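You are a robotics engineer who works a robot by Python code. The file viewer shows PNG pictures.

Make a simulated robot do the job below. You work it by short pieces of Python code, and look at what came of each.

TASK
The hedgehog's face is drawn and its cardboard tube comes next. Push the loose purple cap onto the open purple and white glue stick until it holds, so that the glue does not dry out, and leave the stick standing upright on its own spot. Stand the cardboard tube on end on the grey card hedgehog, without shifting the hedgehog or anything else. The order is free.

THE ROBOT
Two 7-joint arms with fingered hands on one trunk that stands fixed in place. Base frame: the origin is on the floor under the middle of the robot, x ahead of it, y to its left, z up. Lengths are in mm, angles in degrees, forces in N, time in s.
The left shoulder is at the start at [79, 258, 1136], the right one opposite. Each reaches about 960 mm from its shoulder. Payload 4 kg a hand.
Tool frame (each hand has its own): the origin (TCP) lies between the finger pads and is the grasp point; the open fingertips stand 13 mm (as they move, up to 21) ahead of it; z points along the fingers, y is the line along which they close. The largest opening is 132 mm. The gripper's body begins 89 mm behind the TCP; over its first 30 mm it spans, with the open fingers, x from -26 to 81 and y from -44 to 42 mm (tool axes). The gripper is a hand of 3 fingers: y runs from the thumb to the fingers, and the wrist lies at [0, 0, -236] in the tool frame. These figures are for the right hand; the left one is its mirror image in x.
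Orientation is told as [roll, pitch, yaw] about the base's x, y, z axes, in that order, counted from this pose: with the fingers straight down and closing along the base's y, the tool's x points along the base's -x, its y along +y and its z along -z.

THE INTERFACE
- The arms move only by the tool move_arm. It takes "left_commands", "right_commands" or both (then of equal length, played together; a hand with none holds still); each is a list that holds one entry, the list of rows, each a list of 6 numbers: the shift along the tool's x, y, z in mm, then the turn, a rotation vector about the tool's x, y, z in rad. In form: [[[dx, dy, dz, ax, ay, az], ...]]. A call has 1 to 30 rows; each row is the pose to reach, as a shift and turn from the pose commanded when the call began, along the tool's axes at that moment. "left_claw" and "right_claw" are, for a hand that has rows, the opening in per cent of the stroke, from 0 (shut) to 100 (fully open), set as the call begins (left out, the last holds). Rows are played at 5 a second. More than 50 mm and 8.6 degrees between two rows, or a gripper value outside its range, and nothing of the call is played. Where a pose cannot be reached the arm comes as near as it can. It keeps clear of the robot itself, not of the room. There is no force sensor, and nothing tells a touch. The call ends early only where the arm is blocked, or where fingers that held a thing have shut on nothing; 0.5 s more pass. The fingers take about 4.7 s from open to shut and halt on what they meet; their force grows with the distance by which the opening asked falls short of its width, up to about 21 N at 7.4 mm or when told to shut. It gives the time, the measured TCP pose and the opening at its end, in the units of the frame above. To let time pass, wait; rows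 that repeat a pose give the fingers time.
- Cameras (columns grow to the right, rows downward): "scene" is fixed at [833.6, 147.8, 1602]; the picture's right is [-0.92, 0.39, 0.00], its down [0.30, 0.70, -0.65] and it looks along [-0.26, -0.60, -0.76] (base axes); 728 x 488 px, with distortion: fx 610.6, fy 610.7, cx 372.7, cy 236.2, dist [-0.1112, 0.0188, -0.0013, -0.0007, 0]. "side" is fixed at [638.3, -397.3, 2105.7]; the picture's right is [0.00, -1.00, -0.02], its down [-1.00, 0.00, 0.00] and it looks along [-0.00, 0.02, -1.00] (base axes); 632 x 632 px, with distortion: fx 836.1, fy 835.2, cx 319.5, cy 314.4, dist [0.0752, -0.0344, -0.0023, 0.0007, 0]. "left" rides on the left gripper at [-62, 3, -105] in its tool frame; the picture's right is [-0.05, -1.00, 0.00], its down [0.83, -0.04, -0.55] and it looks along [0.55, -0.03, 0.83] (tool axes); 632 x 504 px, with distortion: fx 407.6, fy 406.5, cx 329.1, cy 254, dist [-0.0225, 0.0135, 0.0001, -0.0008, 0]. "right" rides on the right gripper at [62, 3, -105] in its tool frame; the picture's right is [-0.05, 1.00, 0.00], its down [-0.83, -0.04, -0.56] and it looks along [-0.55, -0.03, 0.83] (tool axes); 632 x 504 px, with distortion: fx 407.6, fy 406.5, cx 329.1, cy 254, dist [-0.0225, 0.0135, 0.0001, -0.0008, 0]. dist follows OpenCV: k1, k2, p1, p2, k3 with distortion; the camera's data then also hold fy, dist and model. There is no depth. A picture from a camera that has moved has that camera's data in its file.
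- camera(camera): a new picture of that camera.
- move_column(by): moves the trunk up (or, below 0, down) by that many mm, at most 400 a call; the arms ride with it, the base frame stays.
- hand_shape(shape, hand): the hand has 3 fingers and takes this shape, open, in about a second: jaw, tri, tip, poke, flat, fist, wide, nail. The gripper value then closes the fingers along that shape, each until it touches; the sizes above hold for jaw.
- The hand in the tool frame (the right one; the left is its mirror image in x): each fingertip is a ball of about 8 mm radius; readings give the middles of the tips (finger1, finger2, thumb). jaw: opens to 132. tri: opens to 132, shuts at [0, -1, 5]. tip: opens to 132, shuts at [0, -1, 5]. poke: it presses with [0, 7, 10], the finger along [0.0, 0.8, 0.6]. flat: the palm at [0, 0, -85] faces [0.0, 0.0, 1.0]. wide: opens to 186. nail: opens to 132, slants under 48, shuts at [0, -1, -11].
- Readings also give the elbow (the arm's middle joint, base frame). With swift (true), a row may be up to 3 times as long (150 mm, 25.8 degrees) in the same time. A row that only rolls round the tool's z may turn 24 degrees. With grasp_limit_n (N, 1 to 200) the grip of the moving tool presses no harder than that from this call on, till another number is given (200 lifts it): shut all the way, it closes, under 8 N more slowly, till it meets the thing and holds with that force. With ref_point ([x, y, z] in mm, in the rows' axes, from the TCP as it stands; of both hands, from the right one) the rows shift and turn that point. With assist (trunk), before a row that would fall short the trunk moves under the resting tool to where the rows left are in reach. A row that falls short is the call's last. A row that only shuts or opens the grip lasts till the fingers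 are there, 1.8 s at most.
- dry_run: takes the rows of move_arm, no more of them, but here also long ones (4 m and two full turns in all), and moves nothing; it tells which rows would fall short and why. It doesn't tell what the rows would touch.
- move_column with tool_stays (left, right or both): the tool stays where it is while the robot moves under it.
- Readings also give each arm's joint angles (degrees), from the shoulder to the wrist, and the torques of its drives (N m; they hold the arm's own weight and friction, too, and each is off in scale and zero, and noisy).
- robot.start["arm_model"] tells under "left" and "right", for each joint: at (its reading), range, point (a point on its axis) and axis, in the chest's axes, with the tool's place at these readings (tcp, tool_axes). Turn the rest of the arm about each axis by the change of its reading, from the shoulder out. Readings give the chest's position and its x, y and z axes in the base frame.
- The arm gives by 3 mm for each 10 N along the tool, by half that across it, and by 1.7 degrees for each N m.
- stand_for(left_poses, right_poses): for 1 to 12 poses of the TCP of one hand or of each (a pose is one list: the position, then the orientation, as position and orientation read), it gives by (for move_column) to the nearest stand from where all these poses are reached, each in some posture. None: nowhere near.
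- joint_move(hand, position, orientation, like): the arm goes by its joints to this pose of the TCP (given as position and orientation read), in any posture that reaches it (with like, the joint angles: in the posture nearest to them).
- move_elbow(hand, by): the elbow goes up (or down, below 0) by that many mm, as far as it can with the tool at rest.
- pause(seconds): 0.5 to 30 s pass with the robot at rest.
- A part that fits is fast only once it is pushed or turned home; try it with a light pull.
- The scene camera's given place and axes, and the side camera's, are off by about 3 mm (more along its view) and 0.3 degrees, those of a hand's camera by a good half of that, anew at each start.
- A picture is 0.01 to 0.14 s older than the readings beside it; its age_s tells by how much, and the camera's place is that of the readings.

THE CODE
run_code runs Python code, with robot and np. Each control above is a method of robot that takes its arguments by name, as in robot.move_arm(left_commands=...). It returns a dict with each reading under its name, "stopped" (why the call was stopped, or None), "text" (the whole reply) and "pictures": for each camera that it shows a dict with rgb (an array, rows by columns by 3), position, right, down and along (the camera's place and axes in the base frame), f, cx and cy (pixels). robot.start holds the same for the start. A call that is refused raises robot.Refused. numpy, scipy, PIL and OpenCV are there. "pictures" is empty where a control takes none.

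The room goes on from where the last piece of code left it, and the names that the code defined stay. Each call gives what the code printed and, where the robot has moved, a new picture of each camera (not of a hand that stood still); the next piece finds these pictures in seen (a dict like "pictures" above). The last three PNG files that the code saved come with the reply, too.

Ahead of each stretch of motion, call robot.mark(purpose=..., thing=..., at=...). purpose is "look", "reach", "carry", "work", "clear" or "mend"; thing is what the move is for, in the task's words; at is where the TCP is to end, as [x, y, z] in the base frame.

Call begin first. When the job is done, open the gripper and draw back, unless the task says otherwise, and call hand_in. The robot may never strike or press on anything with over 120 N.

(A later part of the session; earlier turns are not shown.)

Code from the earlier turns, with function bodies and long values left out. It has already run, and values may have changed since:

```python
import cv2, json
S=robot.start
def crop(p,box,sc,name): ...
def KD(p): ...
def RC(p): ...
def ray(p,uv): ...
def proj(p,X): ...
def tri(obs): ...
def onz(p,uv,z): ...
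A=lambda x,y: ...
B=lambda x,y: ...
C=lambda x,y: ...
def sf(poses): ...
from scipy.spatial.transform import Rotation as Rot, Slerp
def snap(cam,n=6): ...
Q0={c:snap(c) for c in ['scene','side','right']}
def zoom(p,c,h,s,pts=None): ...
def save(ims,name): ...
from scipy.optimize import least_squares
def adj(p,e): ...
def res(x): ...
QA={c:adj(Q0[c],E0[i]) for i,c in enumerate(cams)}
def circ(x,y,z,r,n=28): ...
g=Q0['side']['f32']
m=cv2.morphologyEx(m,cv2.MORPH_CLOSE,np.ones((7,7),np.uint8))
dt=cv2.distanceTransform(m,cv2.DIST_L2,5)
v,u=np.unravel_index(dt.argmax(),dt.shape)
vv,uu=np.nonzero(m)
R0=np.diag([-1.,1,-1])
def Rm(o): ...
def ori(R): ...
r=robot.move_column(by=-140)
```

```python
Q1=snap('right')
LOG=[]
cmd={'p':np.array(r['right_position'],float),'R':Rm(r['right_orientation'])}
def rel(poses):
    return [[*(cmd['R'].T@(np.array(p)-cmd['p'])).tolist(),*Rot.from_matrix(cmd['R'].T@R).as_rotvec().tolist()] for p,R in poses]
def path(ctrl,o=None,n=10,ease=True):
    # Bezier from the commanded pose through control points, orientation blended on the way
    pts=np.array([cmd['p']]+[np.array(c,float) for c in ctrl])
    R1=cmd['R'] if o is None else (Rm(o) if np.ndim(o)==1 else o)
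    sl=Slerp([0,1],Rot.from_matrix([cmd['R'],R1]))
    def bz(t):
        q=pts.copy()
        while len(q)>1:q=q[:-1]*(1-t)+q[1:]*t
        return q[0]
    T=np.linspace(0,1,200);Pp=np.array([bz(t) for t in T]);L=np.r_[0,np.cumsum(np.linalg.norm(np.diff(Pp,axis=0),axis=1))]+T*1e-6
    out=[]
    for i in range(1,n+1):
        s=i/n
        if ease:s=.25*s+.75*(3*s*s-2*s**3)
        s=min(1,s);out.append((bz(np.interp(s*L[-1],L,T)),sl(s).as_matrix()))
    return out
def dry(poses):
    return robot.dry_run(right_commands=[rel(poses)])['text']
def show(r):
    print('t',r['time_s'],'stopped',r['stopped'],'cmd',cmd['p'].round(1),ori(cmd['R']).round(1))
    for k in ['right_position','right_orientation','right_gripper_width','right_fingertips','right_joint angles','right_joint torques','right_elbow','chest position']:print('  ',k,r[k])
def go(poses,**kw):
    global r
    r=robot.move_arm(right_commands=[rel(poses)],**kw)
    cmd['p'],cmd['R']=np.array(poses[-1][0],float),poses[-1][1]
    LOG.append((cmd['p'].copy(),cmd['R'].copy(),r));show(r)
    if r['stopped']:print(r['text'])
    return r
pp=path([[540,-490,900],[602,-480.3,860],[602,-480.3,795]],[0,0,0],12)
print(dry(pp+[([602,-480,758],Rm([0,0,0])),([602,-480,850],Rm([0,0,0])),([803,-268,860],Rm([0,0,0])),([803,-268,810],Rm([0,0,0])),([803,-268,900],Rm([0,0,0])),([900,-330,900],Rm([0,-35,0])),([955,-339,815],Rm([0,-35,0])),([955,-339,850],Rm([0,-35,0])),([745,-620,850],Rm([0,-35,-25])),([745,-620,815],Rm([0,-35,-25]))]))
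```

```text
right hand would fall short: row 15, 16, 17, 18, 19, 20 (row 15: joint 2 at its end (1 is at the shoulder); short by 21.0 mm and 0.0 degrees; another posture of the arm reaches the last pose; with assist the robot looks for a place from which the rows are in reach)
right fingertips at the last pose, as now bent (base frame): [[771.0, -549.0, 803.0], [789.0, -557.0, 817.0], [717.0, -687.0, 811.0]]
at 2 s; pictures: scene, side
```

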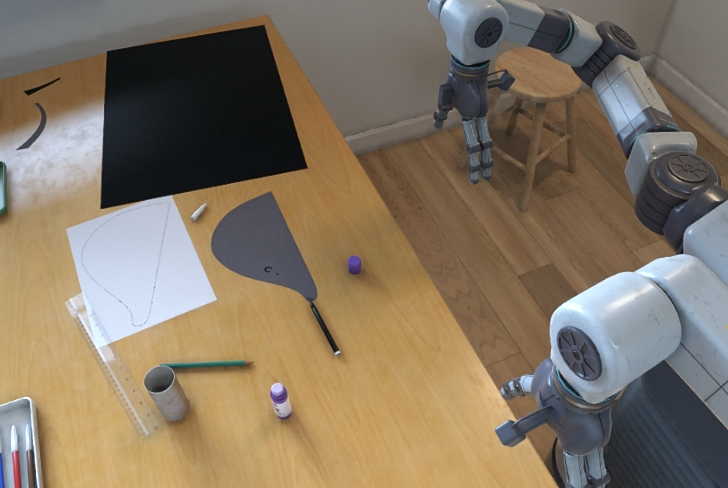

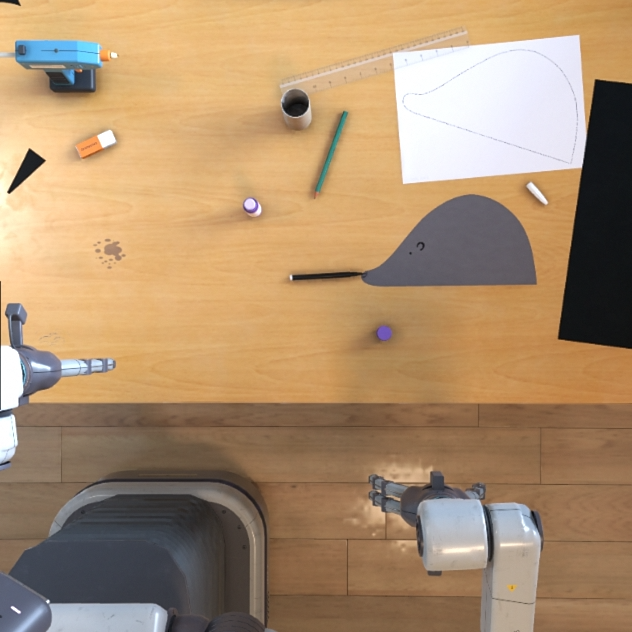

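```python
AM=S['arm_model']['right']
lo,hi=np.array(AM['range']).T
def fk(q,rd=None):
    rd=rd or r
    R=np.eye(3);t=np.zeros(3);pts=[]
    for i in range(7):
        a=np.array(AM['axis'][i]);a/=np.linalg.norm(a);p=np.array(AM['point'][i])
        pts.append(R@p+t)
        Ri=Rot.from_rotvec(a*np.radians(q[i]-AM['at'][i])).as_matrix()
        t=t+R@(p-Ri@p);R=R@Ri
    Cx=np.array(rd['chest axes']).T;c=np.array(rd['chest position'])
    return Cx@(R@np.array(AM['tcp'])+t)+c,Cx@R@np.array(AM['tool_axes']).T,np.array(pts)@Cx.T+c
q=np.array(r['right_joint angles']);p,R,pts=fk(q);print(p,ori(R),pts.round())
def ik(p,R,q0,ez=None):
    def f(q):
        a,b,c=fk(q);e=[a-p,Rot.from_matrix(b@R.T).as_rotvec()*300,(q-q0)*1e-3]
        if ez is not None:e.append([(c[3][2]-ez)*.1])
        return np.concatenate(e)
    s=least_squares(f,np.clip(q0,lo+.1,hi-.1),bounds=(lo,hi));return s.x,np.linalg.norm(s.fun[:6])
for P_,o in [([602,-480,820],[0,0,0]),([602,-480,758],[0,0,0]),([803,-268,850],[0,0,0]),([955,-339,815],[0,-35,0])]:
    for ez in [900,950,1000,1050,1100]:
        qq,e=ik(np.array(P_),Rm(o),np.array([80,60,-20,80,-90,90,90.]),ez);print(P_,ez,qq.round(),round(e,1),fk(qq)[2][3].round())
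```

```text
[ 379.5652699  -529.29145109  912.45285221] [-0.04145501 -0.56513916 -0.05521199] [[ 155. -184.  959.]
 [ 155. -258.  959.]
 [ 115. -351.  961.]
 [  47. -581.  980.]
 [ 153. -606. 1038.]
 [ 377. -529. 1149.]
 [ 378. -529. 1094.]]
[602, -480, 820] 900 [  79.   71.  -29.   90. -103.  115.  100.] 0.1 [ 273. -573.  905.]
[602, -480, 820] 950 [102.  77. -59.  90. -93. 107. 101.] 0.0 [ 259. -583.  950.]
[602, -480, 820] 1000 [ 147.   78. -112.   90.  -84.   98.  101.] 0.0 [ 247. -584. 1000.]
[602, -480, 820] 1050 [ 170.   74. -141.   90.  -77.   92.  100.] 0.2 [ 242. -579. 1036.]
[602, -480, 820] 1100 [ 170.   74. -141.   90.  -77.   92.  100.] 0.8 [ 243. -578. 1037.]
[602, -480, 758] 900 [  71.   74.  -31.   92. -101.  106.  100.] 0.0 [ 254. -579.  900.]
[602, -480, 758] 950 [104.  80. -71.  92. -92.  97. 101.] 0.0 [ 246. -586.  950.]
[602, -480, 758] 1000 [ 152.   78. -127.   92.  -83.   89.  101.] 0.0 [ 243. -585. 1000.]
[602, -480, 758] 1050 [ 168.   74. -147.   92.  -78.   84.  100.] 0.2 [ 244. -580. 1029.]
[602, -480, 758] 1100 [ 168.   74. -147.   92.  -78.   84.  100.] 0.8 [ 244. -580. 1030.]
[803, -268, 850] 900 [ 110.   25.  -45.   48. -126.  115.  102.] 0.6 [ 474. -380.  945.]
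[803, -268, 850] 950 [ 111.   25.  -48.   47. -123.  114.  103.] 0.0 [ 473. -382.  950.]
[803, -268, 850] 1000 [123.  30. -79.  45. -96. 104. 106.] 0.0 [ 463. -399. 1000.]
[803, -268, 850] 1050 [ 135.   29. -110.   46.  -71.   94.  105.] 0.0 [ 454. -397. 1050.]
[803, -268, 850] 1100 [ 147.   24. -141.   49.  -45.   84.  100.] 0.0 [ 443. -375. 1100.]
[955, -339, 815] 900 [ 100.   26.  -32.   45. -140.   76.   91.] 0.0 [ 463. -392.  900.]
[955, -339, 815] 950 [ 112.   32.  -66.   42. -113.   67.   97.] 0.0 [ 458. -415.  950.]
[955, -339, 815] 1000 [ 125.   33. -102.   41.  -85.   57.   98.] 0.0 [ 454. -418. 1000.]
[955, -339, 815] 1050 [ 138.   28. -138.   43.  -52.   46.   94.] 0.0 [ 452. -400. 1050.]
[955, -339, 815] 1100 [ 140.   26. -147.   44.  -43.   43.   92.] 0.4 [ 451. -393. 1063.]
at 2 s; pictures: none, as the robot has not moved
```

```python
q0=np.array(r['right_joint angles'])
for tgt,ez in [([602,-480,830],930),([590,-480,860],950),([580,-480,880],970)]:
    q1,e=ik(np.array(tgt),Rm([0,0,0]),np.array([80,60,-20,80,-90,90,90.]),ez);print(tgt,q1.round())
    for s in np.linspace(0,1,9):
        p,R,pts=fk(q0+(q1-q0)*s);print('   ',p.round(),ori(R).round(),pts[3].round())
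for pit in [-5,-8,-10,-15]:
    o=[0,pit,0]
    pp=path([[540,-490,900],[602,-480.3,860],[602,-480.3,795]],o,12)
    print(pit,dry(pp+[([602,-480,758],Rm(o)),([602,-480,850],Rm(o)),([803,-268,860],Rm(o)),([803,-268,810],Rm(o)),([803,-268,900],Rm(o)),([900,-330,900],Rm([0,-45,0])),([955,-339,815],Rm([0,-45,0])),([955,-339,850],Rm([0,-45,0])),([745,-620,850],Rm([0,-45,-25])),([745,-620,815],Rm([0,-45,-25]))]))
```

```text
[602, -480, 830] [ 90.  74. -42.  89. -98. 112. 101.]
    [ 380. -529.  912.] [-0. -1. -0.] [  47. -581.  980.]
    [ 395. -536.  879.] [ 7. -2. -3.] [  58. -584.  935.]
    [ 422. -530.  848.] [12. -2. -4.] [  83. -585.  898.]
    [ 456. -515.  825.] [16. -2. -3.] [ 117. -585.  873.]
    [ 493. -495.  811.] [17. -2. -1.] [ 156. -584.  861.]
    [ 528. -476.  806.] [15. -1.  1.] [ 194. -583.  863.]
    [ 559. -465.  808.] [12. -1.  2.] [ 228. -581.  878.]
    [ 584. -465.  816.] [ 6. -0.  2.] [ 253. -579.  901.]
    [ 602. -480.  830.] [ 0. -0.  0.] [ 268. -578.  930.]
[590, -480, 860] [100.  76. -51.  90. -94. 113. 102.]
    [ 380. -529.  912.] [-0. -1. -0.] [  47. -581.  980.]
    [ 397. -532.  879.] [ 7. -2. -2.] [  61. -584.  933.]
    [ 425. -522.  851.] [13. -2. -3.] [  89. -586.  896.]
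    [ 461. -502.  832.] [17. -2. -1.] [ 126. -587.  873.]
    [ 497. -480.  824.] [17. -2.  2.] [ 167. -586.  866.]
    [ 530. -462.  825.] [15. -1.  4.] [ 205. -584.  874.]
    [ 557. -454.  832.] [11. -1.  4.] [ 235. -583.  893.]
    [ 577. -459.  844.] [ 6. -0.  3.] [ 254. -582.  920.]
    [ 590. -480.  860.] [ 0. -0.  0.] [ 261. -582.  950.]
[580, -480, 880] [115.  78. -65.  91. -90. 113. 102.]
    [ 380. -529.  912.] [-0. -1. -0.] [  47. -581.  980.]
    [ 399. -527.  878.] [ 8. -2. -2.] [  63. -585.  930.]
    [ 431. -511.  851.] [15. -3. -1.] [  96. -587.  892.]
    [ 468. -486.  836.] [18. -3.  2.] [ 138. -587.  873.]
    [ 504. -460.  833.] [18. -3.  5.] [ 180. -586.  871.]
    [ 534. -443.  839.] [16. -2.  7.] [ 217. -585.  885.]
    [ 558. -439.  850.] [11. -1.  7.] [ 242. -584.  911.]
    [ 573. -452.  864.] [ 5. -0.  5.] [ 254. -584.  941.]
    [ 580. -480.  880.] [ 0. -0.  0.] [ 252. -585.  970.]
-5 right hand would fall short: row 17 (row 17: joint 2 at its end (1 is at the shoulder); short by 46.0 mm and 0.0 degrees; another posture of the arm reaches the last pose; with assist the robot looks for a place from which the rows are in reach)
right fingertips at the last pose, as now bent (base frame): [[773.0, -549.0, 802.0], [788.0, -556.0, 819.0], [717.0, -688.0, 812.0]]
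-8 every row is in reach
right fingertips at the last pose, as now bent (base frame): [[773.0, -549.0, 802.0], [788.0, -556.0, 819.0], [717.0, -688.0, 812.0]]
-10 every row is in reach
right fingertips at the last pose, as now bent (base frame): [[773.0, -549.0, 802.0], [788.0, -556.0, 819.0], [717.0, -688.0, 812.0]]
-15 every row is in reach
right fingertips at the last pose, as now bent (base frame): [[773.0, -549.0, 802.0], [788.0, -556.0, 819.0], [717.0, -688.0, 812.0]]
at 2 s; pictures: scene, side
```

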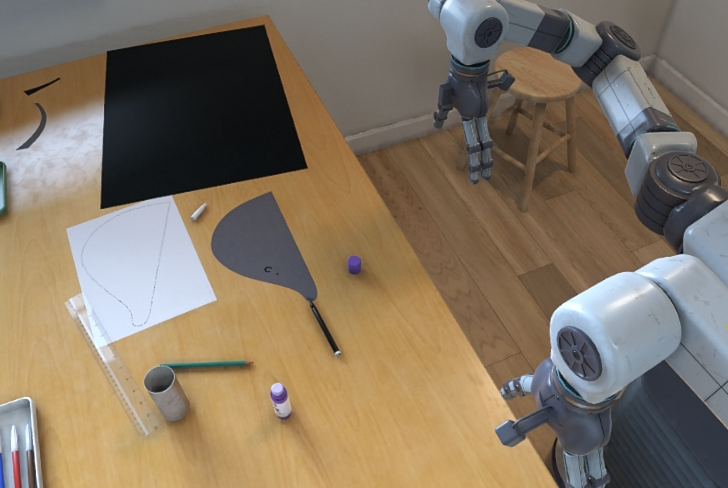

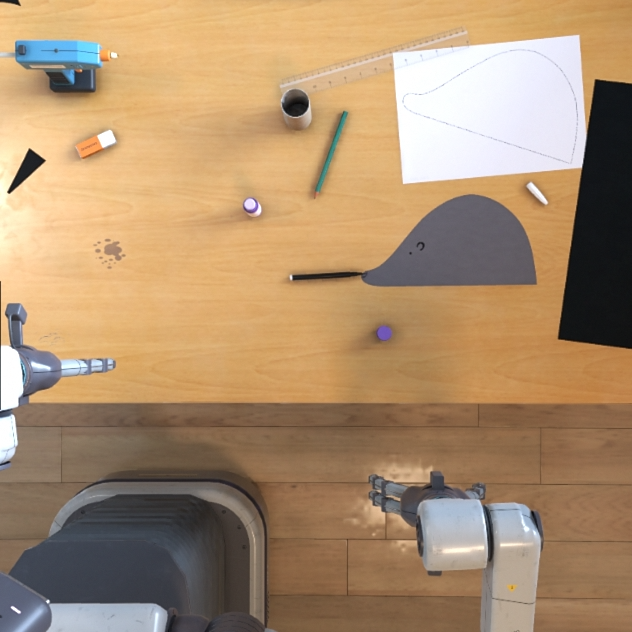

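```python
robot.mark(purpose="reach",thing="purple cap",at=[594,-480,855])
r=robot.joint_move(hand='right',position=[594,-480,855],orientation=[0,0,0],like=[106,77,-59,90,-92,111,102])
cmd['p']=np.array([594,-480,855.]);cmd['R']=Rm([0,0,0]);show(r)
Q2=snap('right')
Z=Rm([0,0,0])
print(dry([([602,-480,758],Z),([602,-480,850],Z),([803,-268,860],Z),([803,-268,810],Z),([803,-268,900],Z),([900,-330,900],Rm([0,-35,0])),([955,-339,815],Rm([0,-35,0])),([955,-339,850],Rm([0,-35,0])),([745,-620,850],Rm([0,-35,-25])),([745,-620,815],Rm([0,-35,-25]))]))
```

```text
t 9.2 stopped None cmd [ 594. -480.  855.] [0. 0. 0.]
   right_position [594.3, -480.8, 852.3]
   right_orientation [0.1, 0.0, 0.2]
   right_gripper_width 132.0
   right_fingertips [[12.2, 73.4, 5.5], [-12.4, 73.5, 4.9], [-0.2, -74.8, 4.1]]
   right_joint angles [101.8, 76.7, -53.0, 90.4, -93.4, 112.5, 101.7]
   right_joint torques [15.29, 4.76, 10.44, 1.7, 0.71, -0.01, 0.07]
   right_elbow [256.8, -582.5, 952.2]
   chest position [124.5, -1.9, 974.7]
every row is in reach
right fingertips at the last pose, as now bent (base frame): [[770.0, -550.0, 804.0], [788.0, -558.0, 818.0], [715.0, -689.0, 812.0]]
at 9 s; pictures: scene, right, left, side
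```

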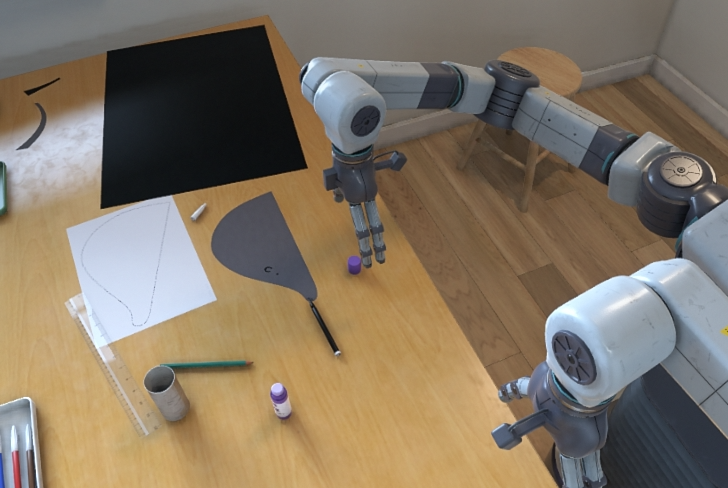

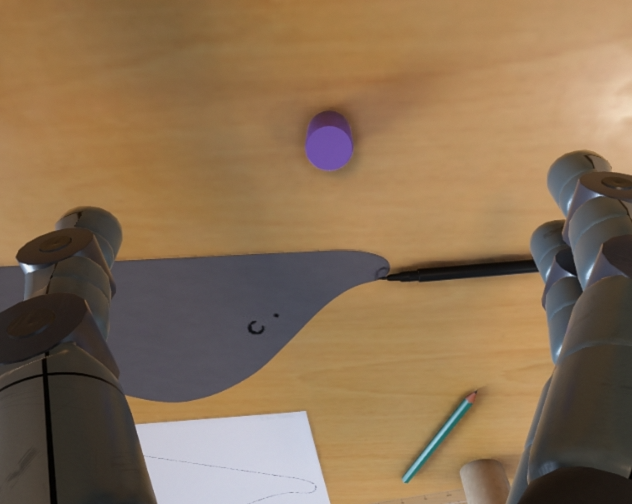

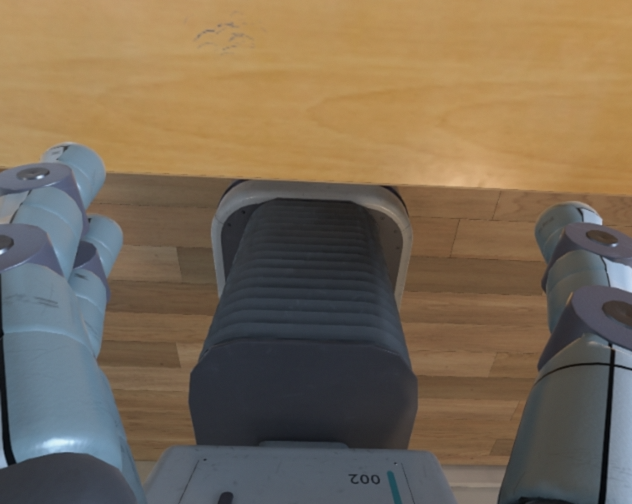

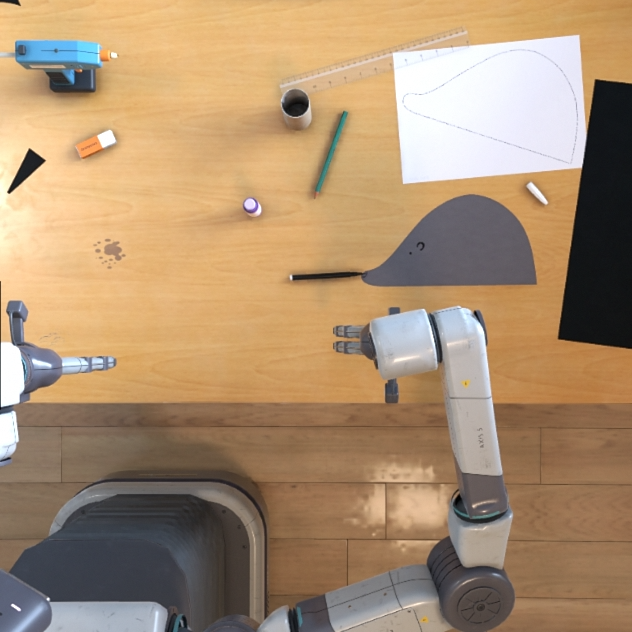

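```python
from scipy.ndimage import map_coordinates, gaussian_filter1d
from scipy.spatial import ConvexHull
def edge_search(p,uv,nrm,w=3.,minmag=4):
    t=np.arange(-w,w+.01,.1);out=[];ok=[]
    for a,n in zip(uv,nrm):
        xy=a[None]+t[:,None]*n[None]
        pr=np.stack([map_coordinates(p['f32'][...,c],[xy[:,1],xy[:,0]],order=1) for c in range(3)],1)
        g=np.linalg.norm(gaussian_filter1d(pr,5,axis=0,order=1,mode='nearest'),axis=1)*10
        i=g.argmax();out.append(xy[i]);ok.append(g[i]>minmag and 3<i<len(t)-4)
    return np.array(out),np.array(ok)
def ring(c,ax,rad,th):
    ax=ax/np.linalg.norm(ax);e1=np.array([1.,0,0]);e1-=ax*(e1@ax);e1/=np.linalg.norm(e1);e2=np.cross(ax,e1)
    return c+rad*(np.cos(th)[:,None]*e1+np.sin(th)[:,None]*e2)
def ring2d(p,c,ax,rad,th):
    a=proj(p,ring(c,ax,rad,th));b=proj(p,ring(c,ax,rad,th+1e-3));t=b-a;t/=np.linalg.norm(t,axis=1)[:,None]
    return a,np.c_[t[:,1],-t[:,0]]
UP=np.array([0,0,1.])
def near(p,c,half=75,n=25):
    d=np.array(p['position'])-c;return np.arctan2(d[1],d[0])+np.radians(np.linspace(-half,half,n))
FULL=np.linspace(0,2*np.pi,48,endpoint=False)
def fit(model,x0,prior=None,ws=(5,3,2)):
    x=np.array(x0,float)
    for w in ws:
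        D=[]
        for p,c,ax,rad,th in model(x):
            a,n=ring2d(p,c,ax,rad,th);e,ok=edge_search(p,a,n,w);D.append((th,e,ok))
        def f(x):
            o=[]
            for (p,c,ax,rad,_),(th,e,ok) in zip(model(x),D):
                a,n=ring2d(p,c,ax,rad,th);o.append((((a-e)*n).sum(1))[ok])
            if prior:o.append(np.array(prior(x)))
            return np.concatenate(o)
        s=least_squares(f,x,loss='soft_l1',f_scale=.4,diff_step=None);x=s.x
    return x,np.sqrt(np.mean(s.fun**2))
def mpts(model,x,p):return np.vstack([ring2d(*m)[0] for m in model(x) if m[0] is p])
def capm(ps):
    def m(x):
        o=[]
        for p in ps:
            c=np.array([x[0],x[1],x[2]]);o+=[(p,c+UP*x[3],UP,x[4],FULL),(p,c,UP,x[4],near(p,c,65))]
        return o
    return m
for p in [Q0['right'],Q1,Q2]:
    print(fit(capm([p]),[602,-478.8,737.2,25,11.8],lambda x:[(x[2]-737.2)*30]))
m=capm([Q0['right'],Q1,Q2]);x,e=fit(m,[602,-478.8,737.2,25,11.8]);print(x,e)
save([zoom(Q2,(329,141),45,8,mpts(m,x,Q2)),zoom(Q1,(397,345),30,12,mpts(m,x,Q1))],'a.png')
# fingertip check of the hand camera
T=np.array(r['right_fingertips'])@Rm(r['right_orientation']).T+r['right_position']
def ball(p,c,rad=8):
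    return proj(p,ring(c,c-np.array(p['position']),rad,FULL))
pts=np.vstack([ball(Q2,c) for c in T])
save([zoom(Q2,(88,240),60,6,pts),zoom(Q2,(570,205),60,6,pts)],'b.png')
```

```text
(array([ 600.48635895, -479.03962533,  737.2       ,   25.53367798,
         11.31059702]), np.float64(0.2257961344621767))
(array([ 599.8247583 , -480.00193222,  737.2       ,   25.33498687,
         11.22666388]), np.float64(0.31898782567149303))
(array([ 600.42439068, -478.80299662,  737.2       ,   28.47873784,
         11.28010873]), np.float64(0.3572199029350656))
[ 601.82599528 -479.061957    735.26511904   25.6920647    11.59482388] 0.5381723624203316
at 9 s; pictures: a.png, b.png
```

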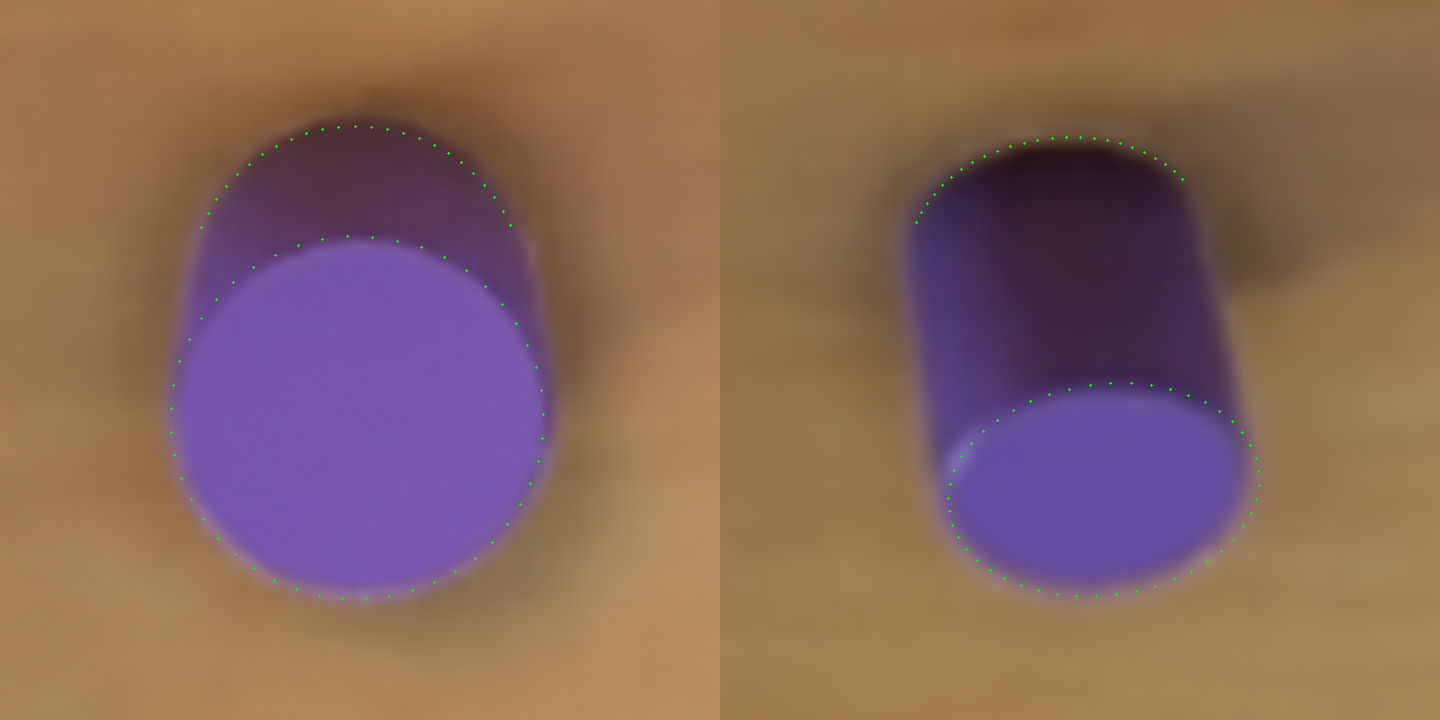

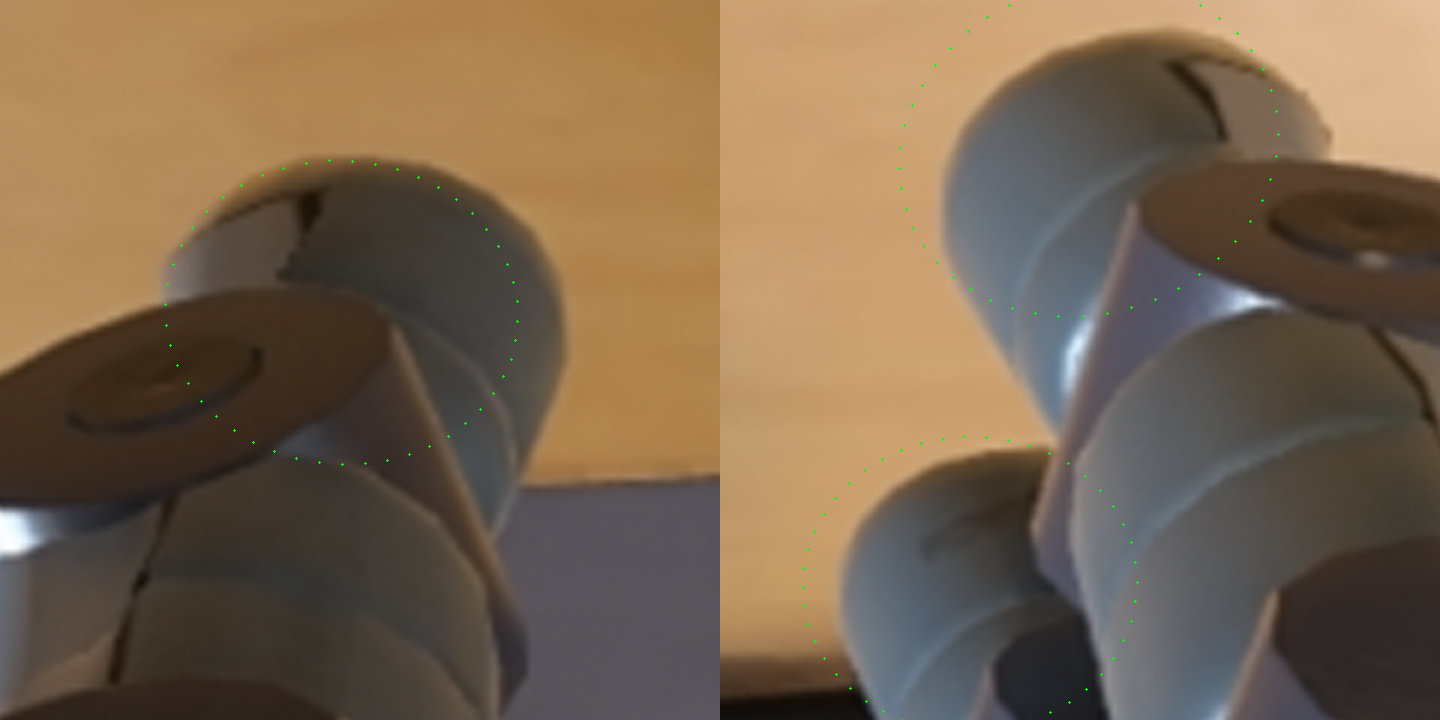

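```python
robot.mark(purpose="reach",thing="purple cap",at=[601,-482,780])
go(path([[600.7,-482.3,830],[600.7,-482.3,780]],[0,0,0],13),right_claw=30)
Q3=snap('right')
T=np.array(r['right_fingertips'])@Rm(r['right_orientation']).T+r['right_position']
m=capm([Q3]);x,e=fit(m,[601.5,-479,736,25.5,11.6],lambda x:[(x[3]-25.6)*30],ws=(8,5,3));print(x,e)
pts=np.vstack([ball(Q3,c) for c in T]+[mpts(m,x,Q3)])
save([zoom(Q3,(325,215),140,4,pts)],'a.png')
```

```text
t 12.9 stopped None cmd [ 600.7 -482.3  780. ] [0. 0. 0.]
   right_position [600.1, -482.6, 779.6]
   right_orientation [0.1, 0.0, 0.2]
   right_gripper_width 40.3
   right_fingertips [[11.9, 27.5, 5.3], [-11.9, 27.6, 5.2], [-0.1, -27.2, 4.8]]
   right_joint angles [94.0, 79.1, -55.4, 92.3, -93.7, 102.4, 101.3]
   right_joint torques [14.64, 6.88, 10.94, 1.41, 0.72, 0.04, 0.07]
   right_elbow [245.0, -587.4, 939.5]
   chest position [124.4, -1.9, 974.8]
[ 597.562033   -479.67595283  745.63740798   25.6          10.42250433] 0.6919476490811379
at 13 s; pictures: scene, right, side, a.png
```

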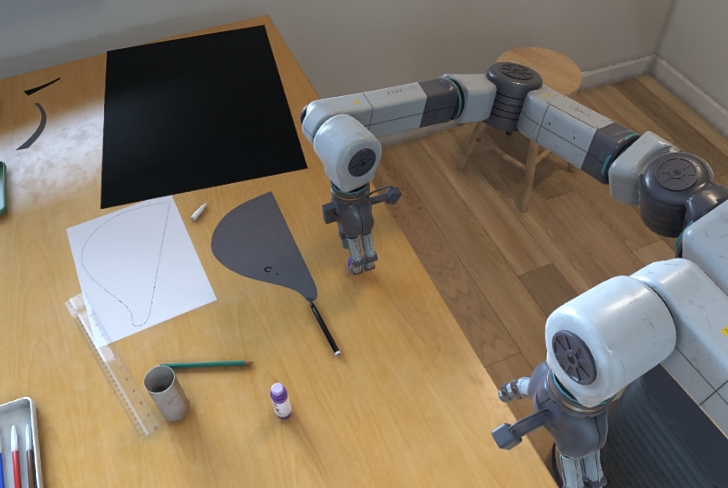

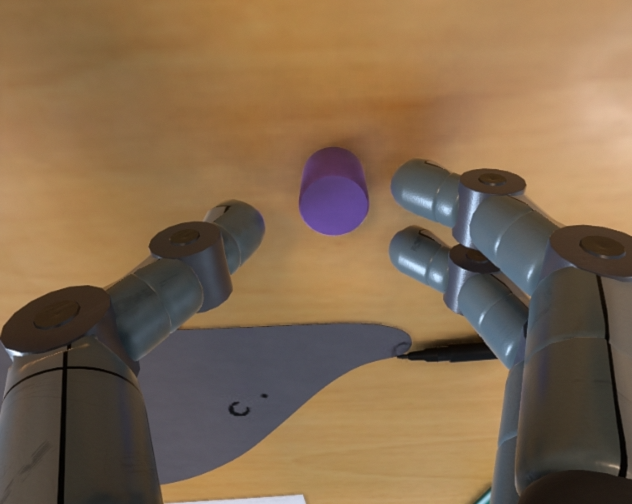

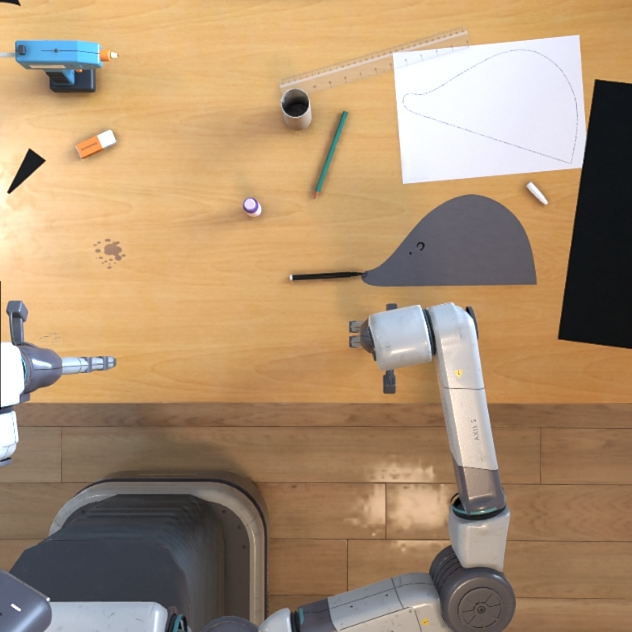

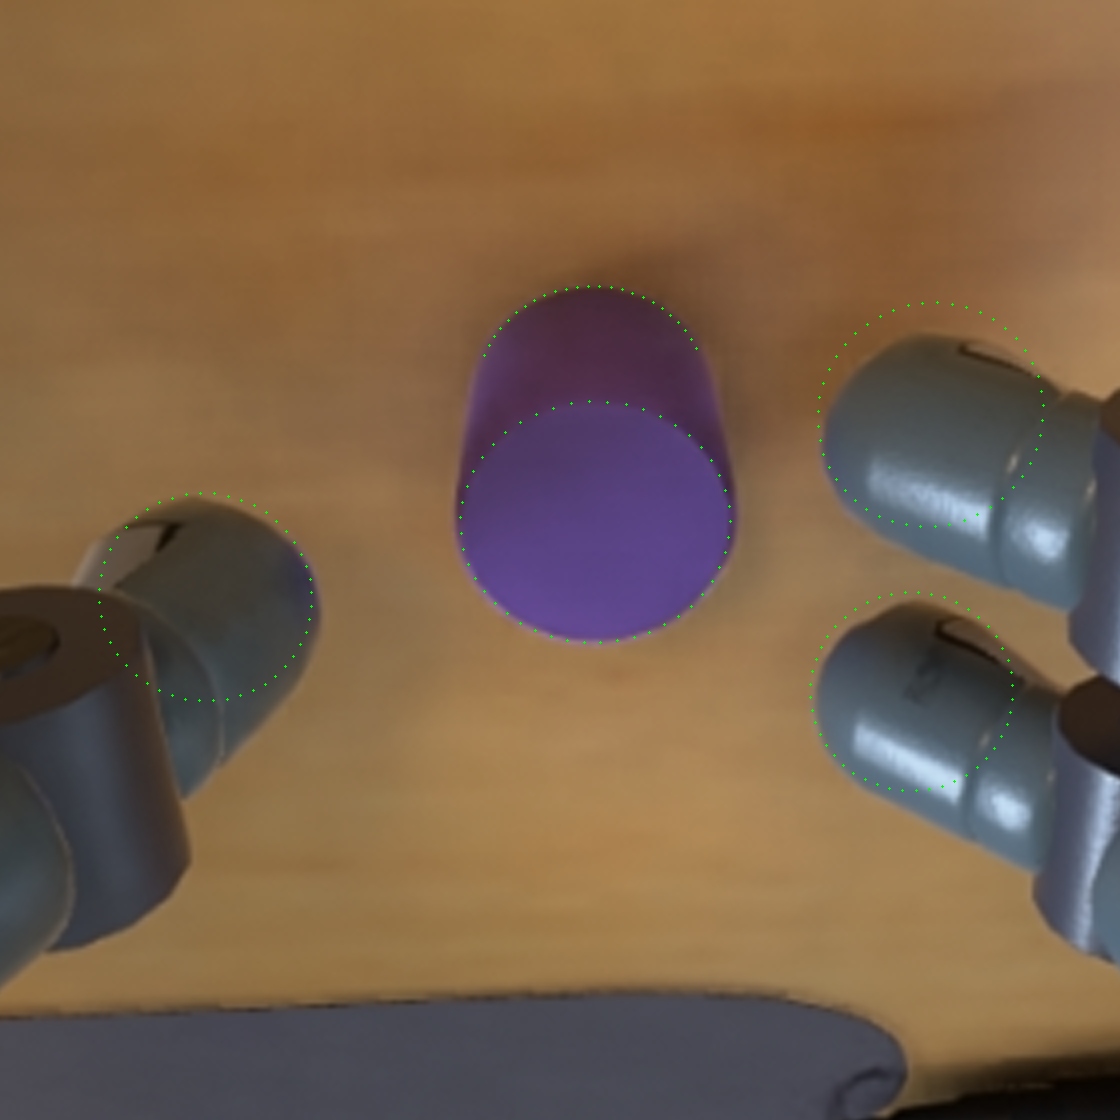

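```python
def capm2(ps):
    def m(x):
        o=[]
        for i,p in enumerate(ps):
            c=np.array([x[0],x[1],x[2]])+x[6+3*i:9+3*i];o+=[(p,c+UP*x[3],UP,x[4],FULL),(p,c,UP,x[5],near(p,c,72))]
        return o
    return m
m=capm2([Q0['right'],Q1,Q2,Q3]);x,e=fit(m,[602,-479,736,25.5,11.4,12]+[0]*12,lambda x:x[6:]/np.repeat([1.2,1,.6,.5],3),ws=(6,4,3,2));print(x.round(2),e)
save([zoom(Q2,(329,141),45,8,mpts(m,x,Q2)),zoom(Q3,(334,190),60,6,mpts(m,x,Q3))],'a.png')
for p,rd in [(Q3,r)]:
    R=Rm(rd['right_orientation']);print(R.T@(p['position']-np.array(rd['right_position'])),R.T@p['along'],p['position'],p['along'])
```

```text
[ 6.0111e+02 -4.7947e+02  7.3756e+02  2.5050e+01  1.1240e+01  1.1860e+01
 -2.1000e-01  4.6000e-01 -2.3000e-01 -3.0000e-02 -2.7000e-01 -1.0600e+00
 -5.7000e-01  6.3000e-01  2.5200e+00  8.7000e-01 -2.6000e-01 -4.0000e-02] 0.4929040035363184
[  60.48601787    4.29389027 -104.69266521] [-0.55591598 -0.02649082  0.83085503] [ 539.6 -478.7  884.3] [ 0.556  -0.0231 -0.8309]
at 13 s; pictures: a.png
```

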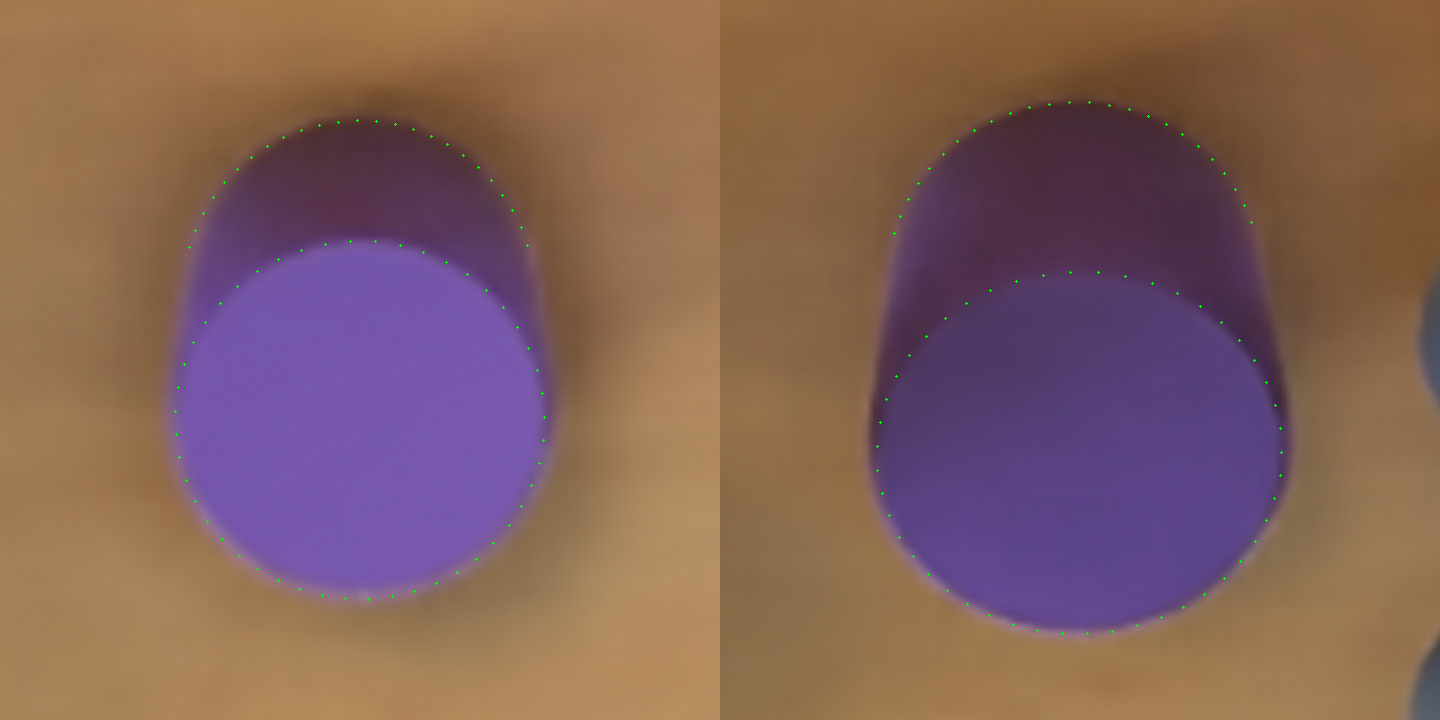

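```python
robot.mark(purpose="reach",thing="purple cap",at=[600.5,-482.6,756])
go(path([[600.5,-482.6,756.3]],None,4))
Q4=snap('right',3)
go([(cmd['p'],cmd['R'])],right_claw=0)
Q5=snap('right')
save([zoom(Q4,(330,225),110,3),zoom(Q5,(330,225),110,3)],'a.png')
print(robot.camera(camera='right')['text'])
```

```text
t 14.0 stopped None cmd [ 600.5 -482.6  756.3] [0. 0. 0.]
   right_position [600.1, -482.1, 757.0]
   right_orientation [0.1, 0.0, 0.3]
   right_gripper_width 40.3
   right_fingertips [[11.9, 27.5, 5.3], [-11.9, 27.6, 5.2], [-0.1, -27.2, 4.8]]
   right_joint angles [91.7, 79.5, -56.3, 92.6, -93.9, 99.3, 101.2]
   right_joint torques [14.15, 7.55, 11.0, 2.0, 0.68, -0.07, 0.02]
   right_elbow [241.6, -585.5, 936.3]
   chest position [124.4, -1.9, 974.7]
t 16.1 stopped None cmd [ 600.5 -482.6  756.3] [0. 0. 0.]
   right_position [600.1, -482.2, 757.3]
   right_orientation [0.1, 0.0, 0.2]
   right_gripper_width 18.0
   right_fingertips [[11.5, 16.9, 4.9], [-11.8, 13.8, 4.1], [-0.2, -16.1, 3.1]]
   right_joint angles [91.7, 79.5, -56.3, 92.6, -93.9, 99.3, 101.2]
   right_joint torques [14.16, 7.66, 10.86, 1.34, 0.7, 0.02, 0.04]
   right_elbow [241.6, -585.5, 936.3]
   chest position [124.4, -1.9, 974.7]
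taken
at 16 s; pictures: scene, right, side, a.png
```

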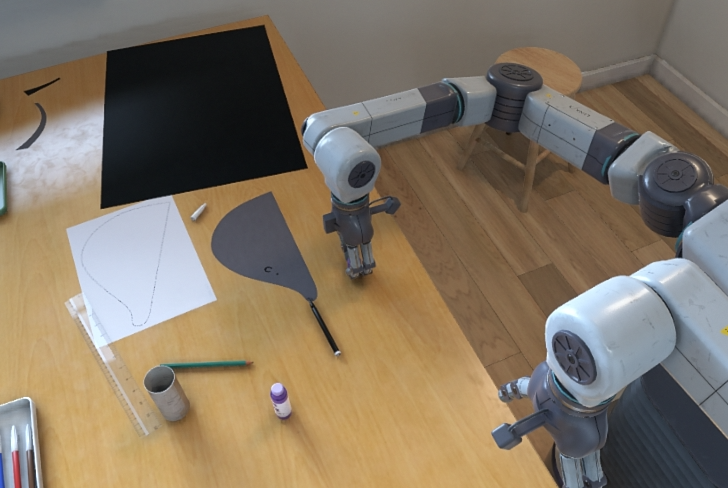

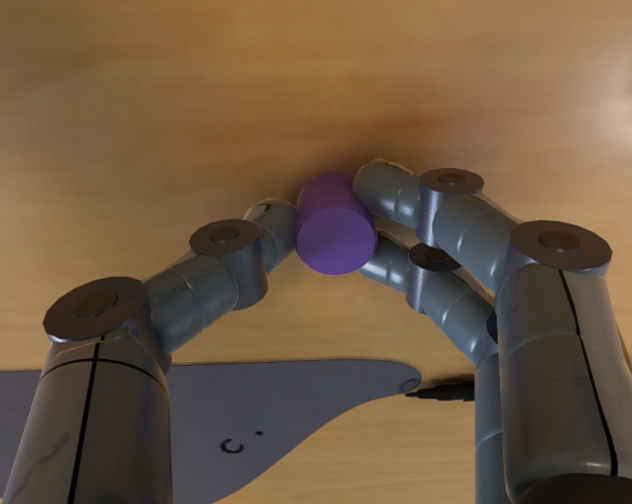

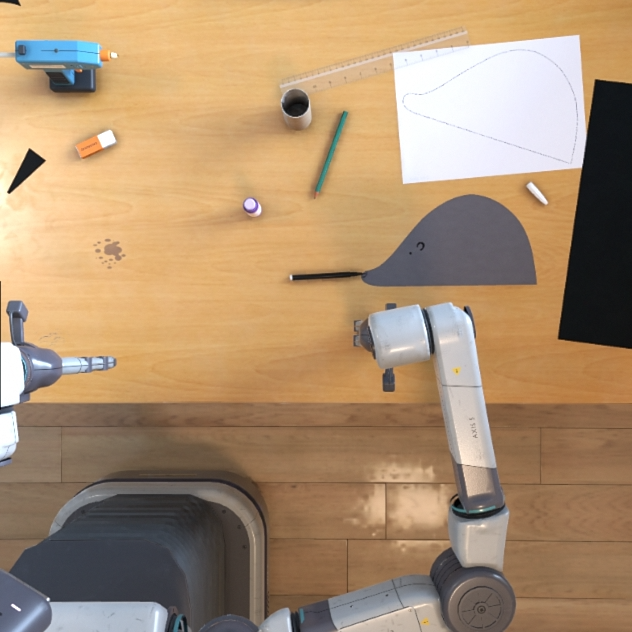

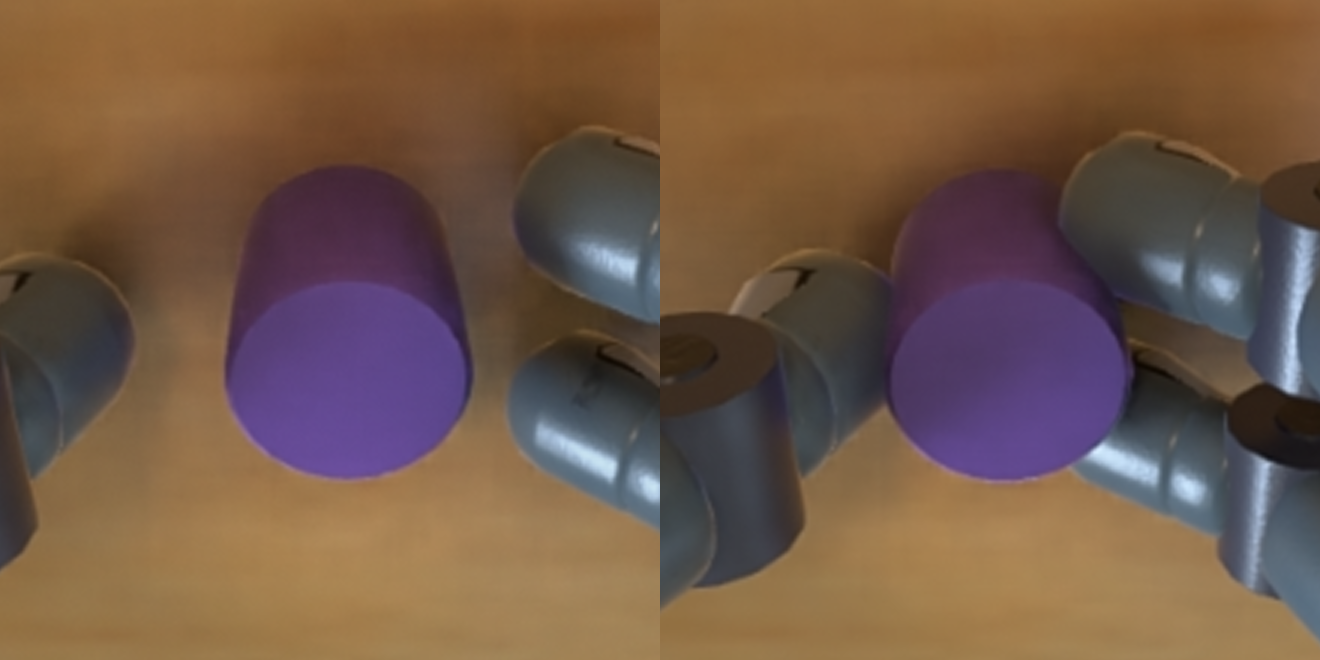

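```python
robot.mark(purpose="carry",thing="purple cap",at=[802,-271,880])
pp=path([[600.5,-482.6,880],[700,-380,905],[802,-271,880]],None,15)
print(dry(pp))
go(pp)
Q6=snap('right')
save([zoom(Q6,(330,185),110,5)],'a.png')
```

```text
every row is in reach
right fingertips at the last pose, as now bent (base frame): [[790.0, -255.0, 875.0], [814.0, -257.0, 876.0], [802.0, -287.0, 877.0]]
t 19.6 stopped None cmd [ 802. -271.  880.] [0. 0. 0.]
   right_position [802.7, -270.7, 880.9]
   right_orientation [0.0, 0.0, 0.2]
   right_gripper_width 16.3
   right_fingertips [[11.5, 16.9, 4.9], [-11.5, 12.9, 4.7], [-0.2, -16.1, 3.1]]
   right_joint angles [125.6, 29.5, -77.0, 45.4, -96.8, 107.6, 105.4]
   right_joint torques [25.6, -0.08, 8.22, 2.12, 0.7, -0.11, 0.06]
   right_elbow [460.0, -400.3, 1011.2]
   chest position [126.7, -1.2, 972.8]
at 20 s; pictures: scene, right, side, a.png
```

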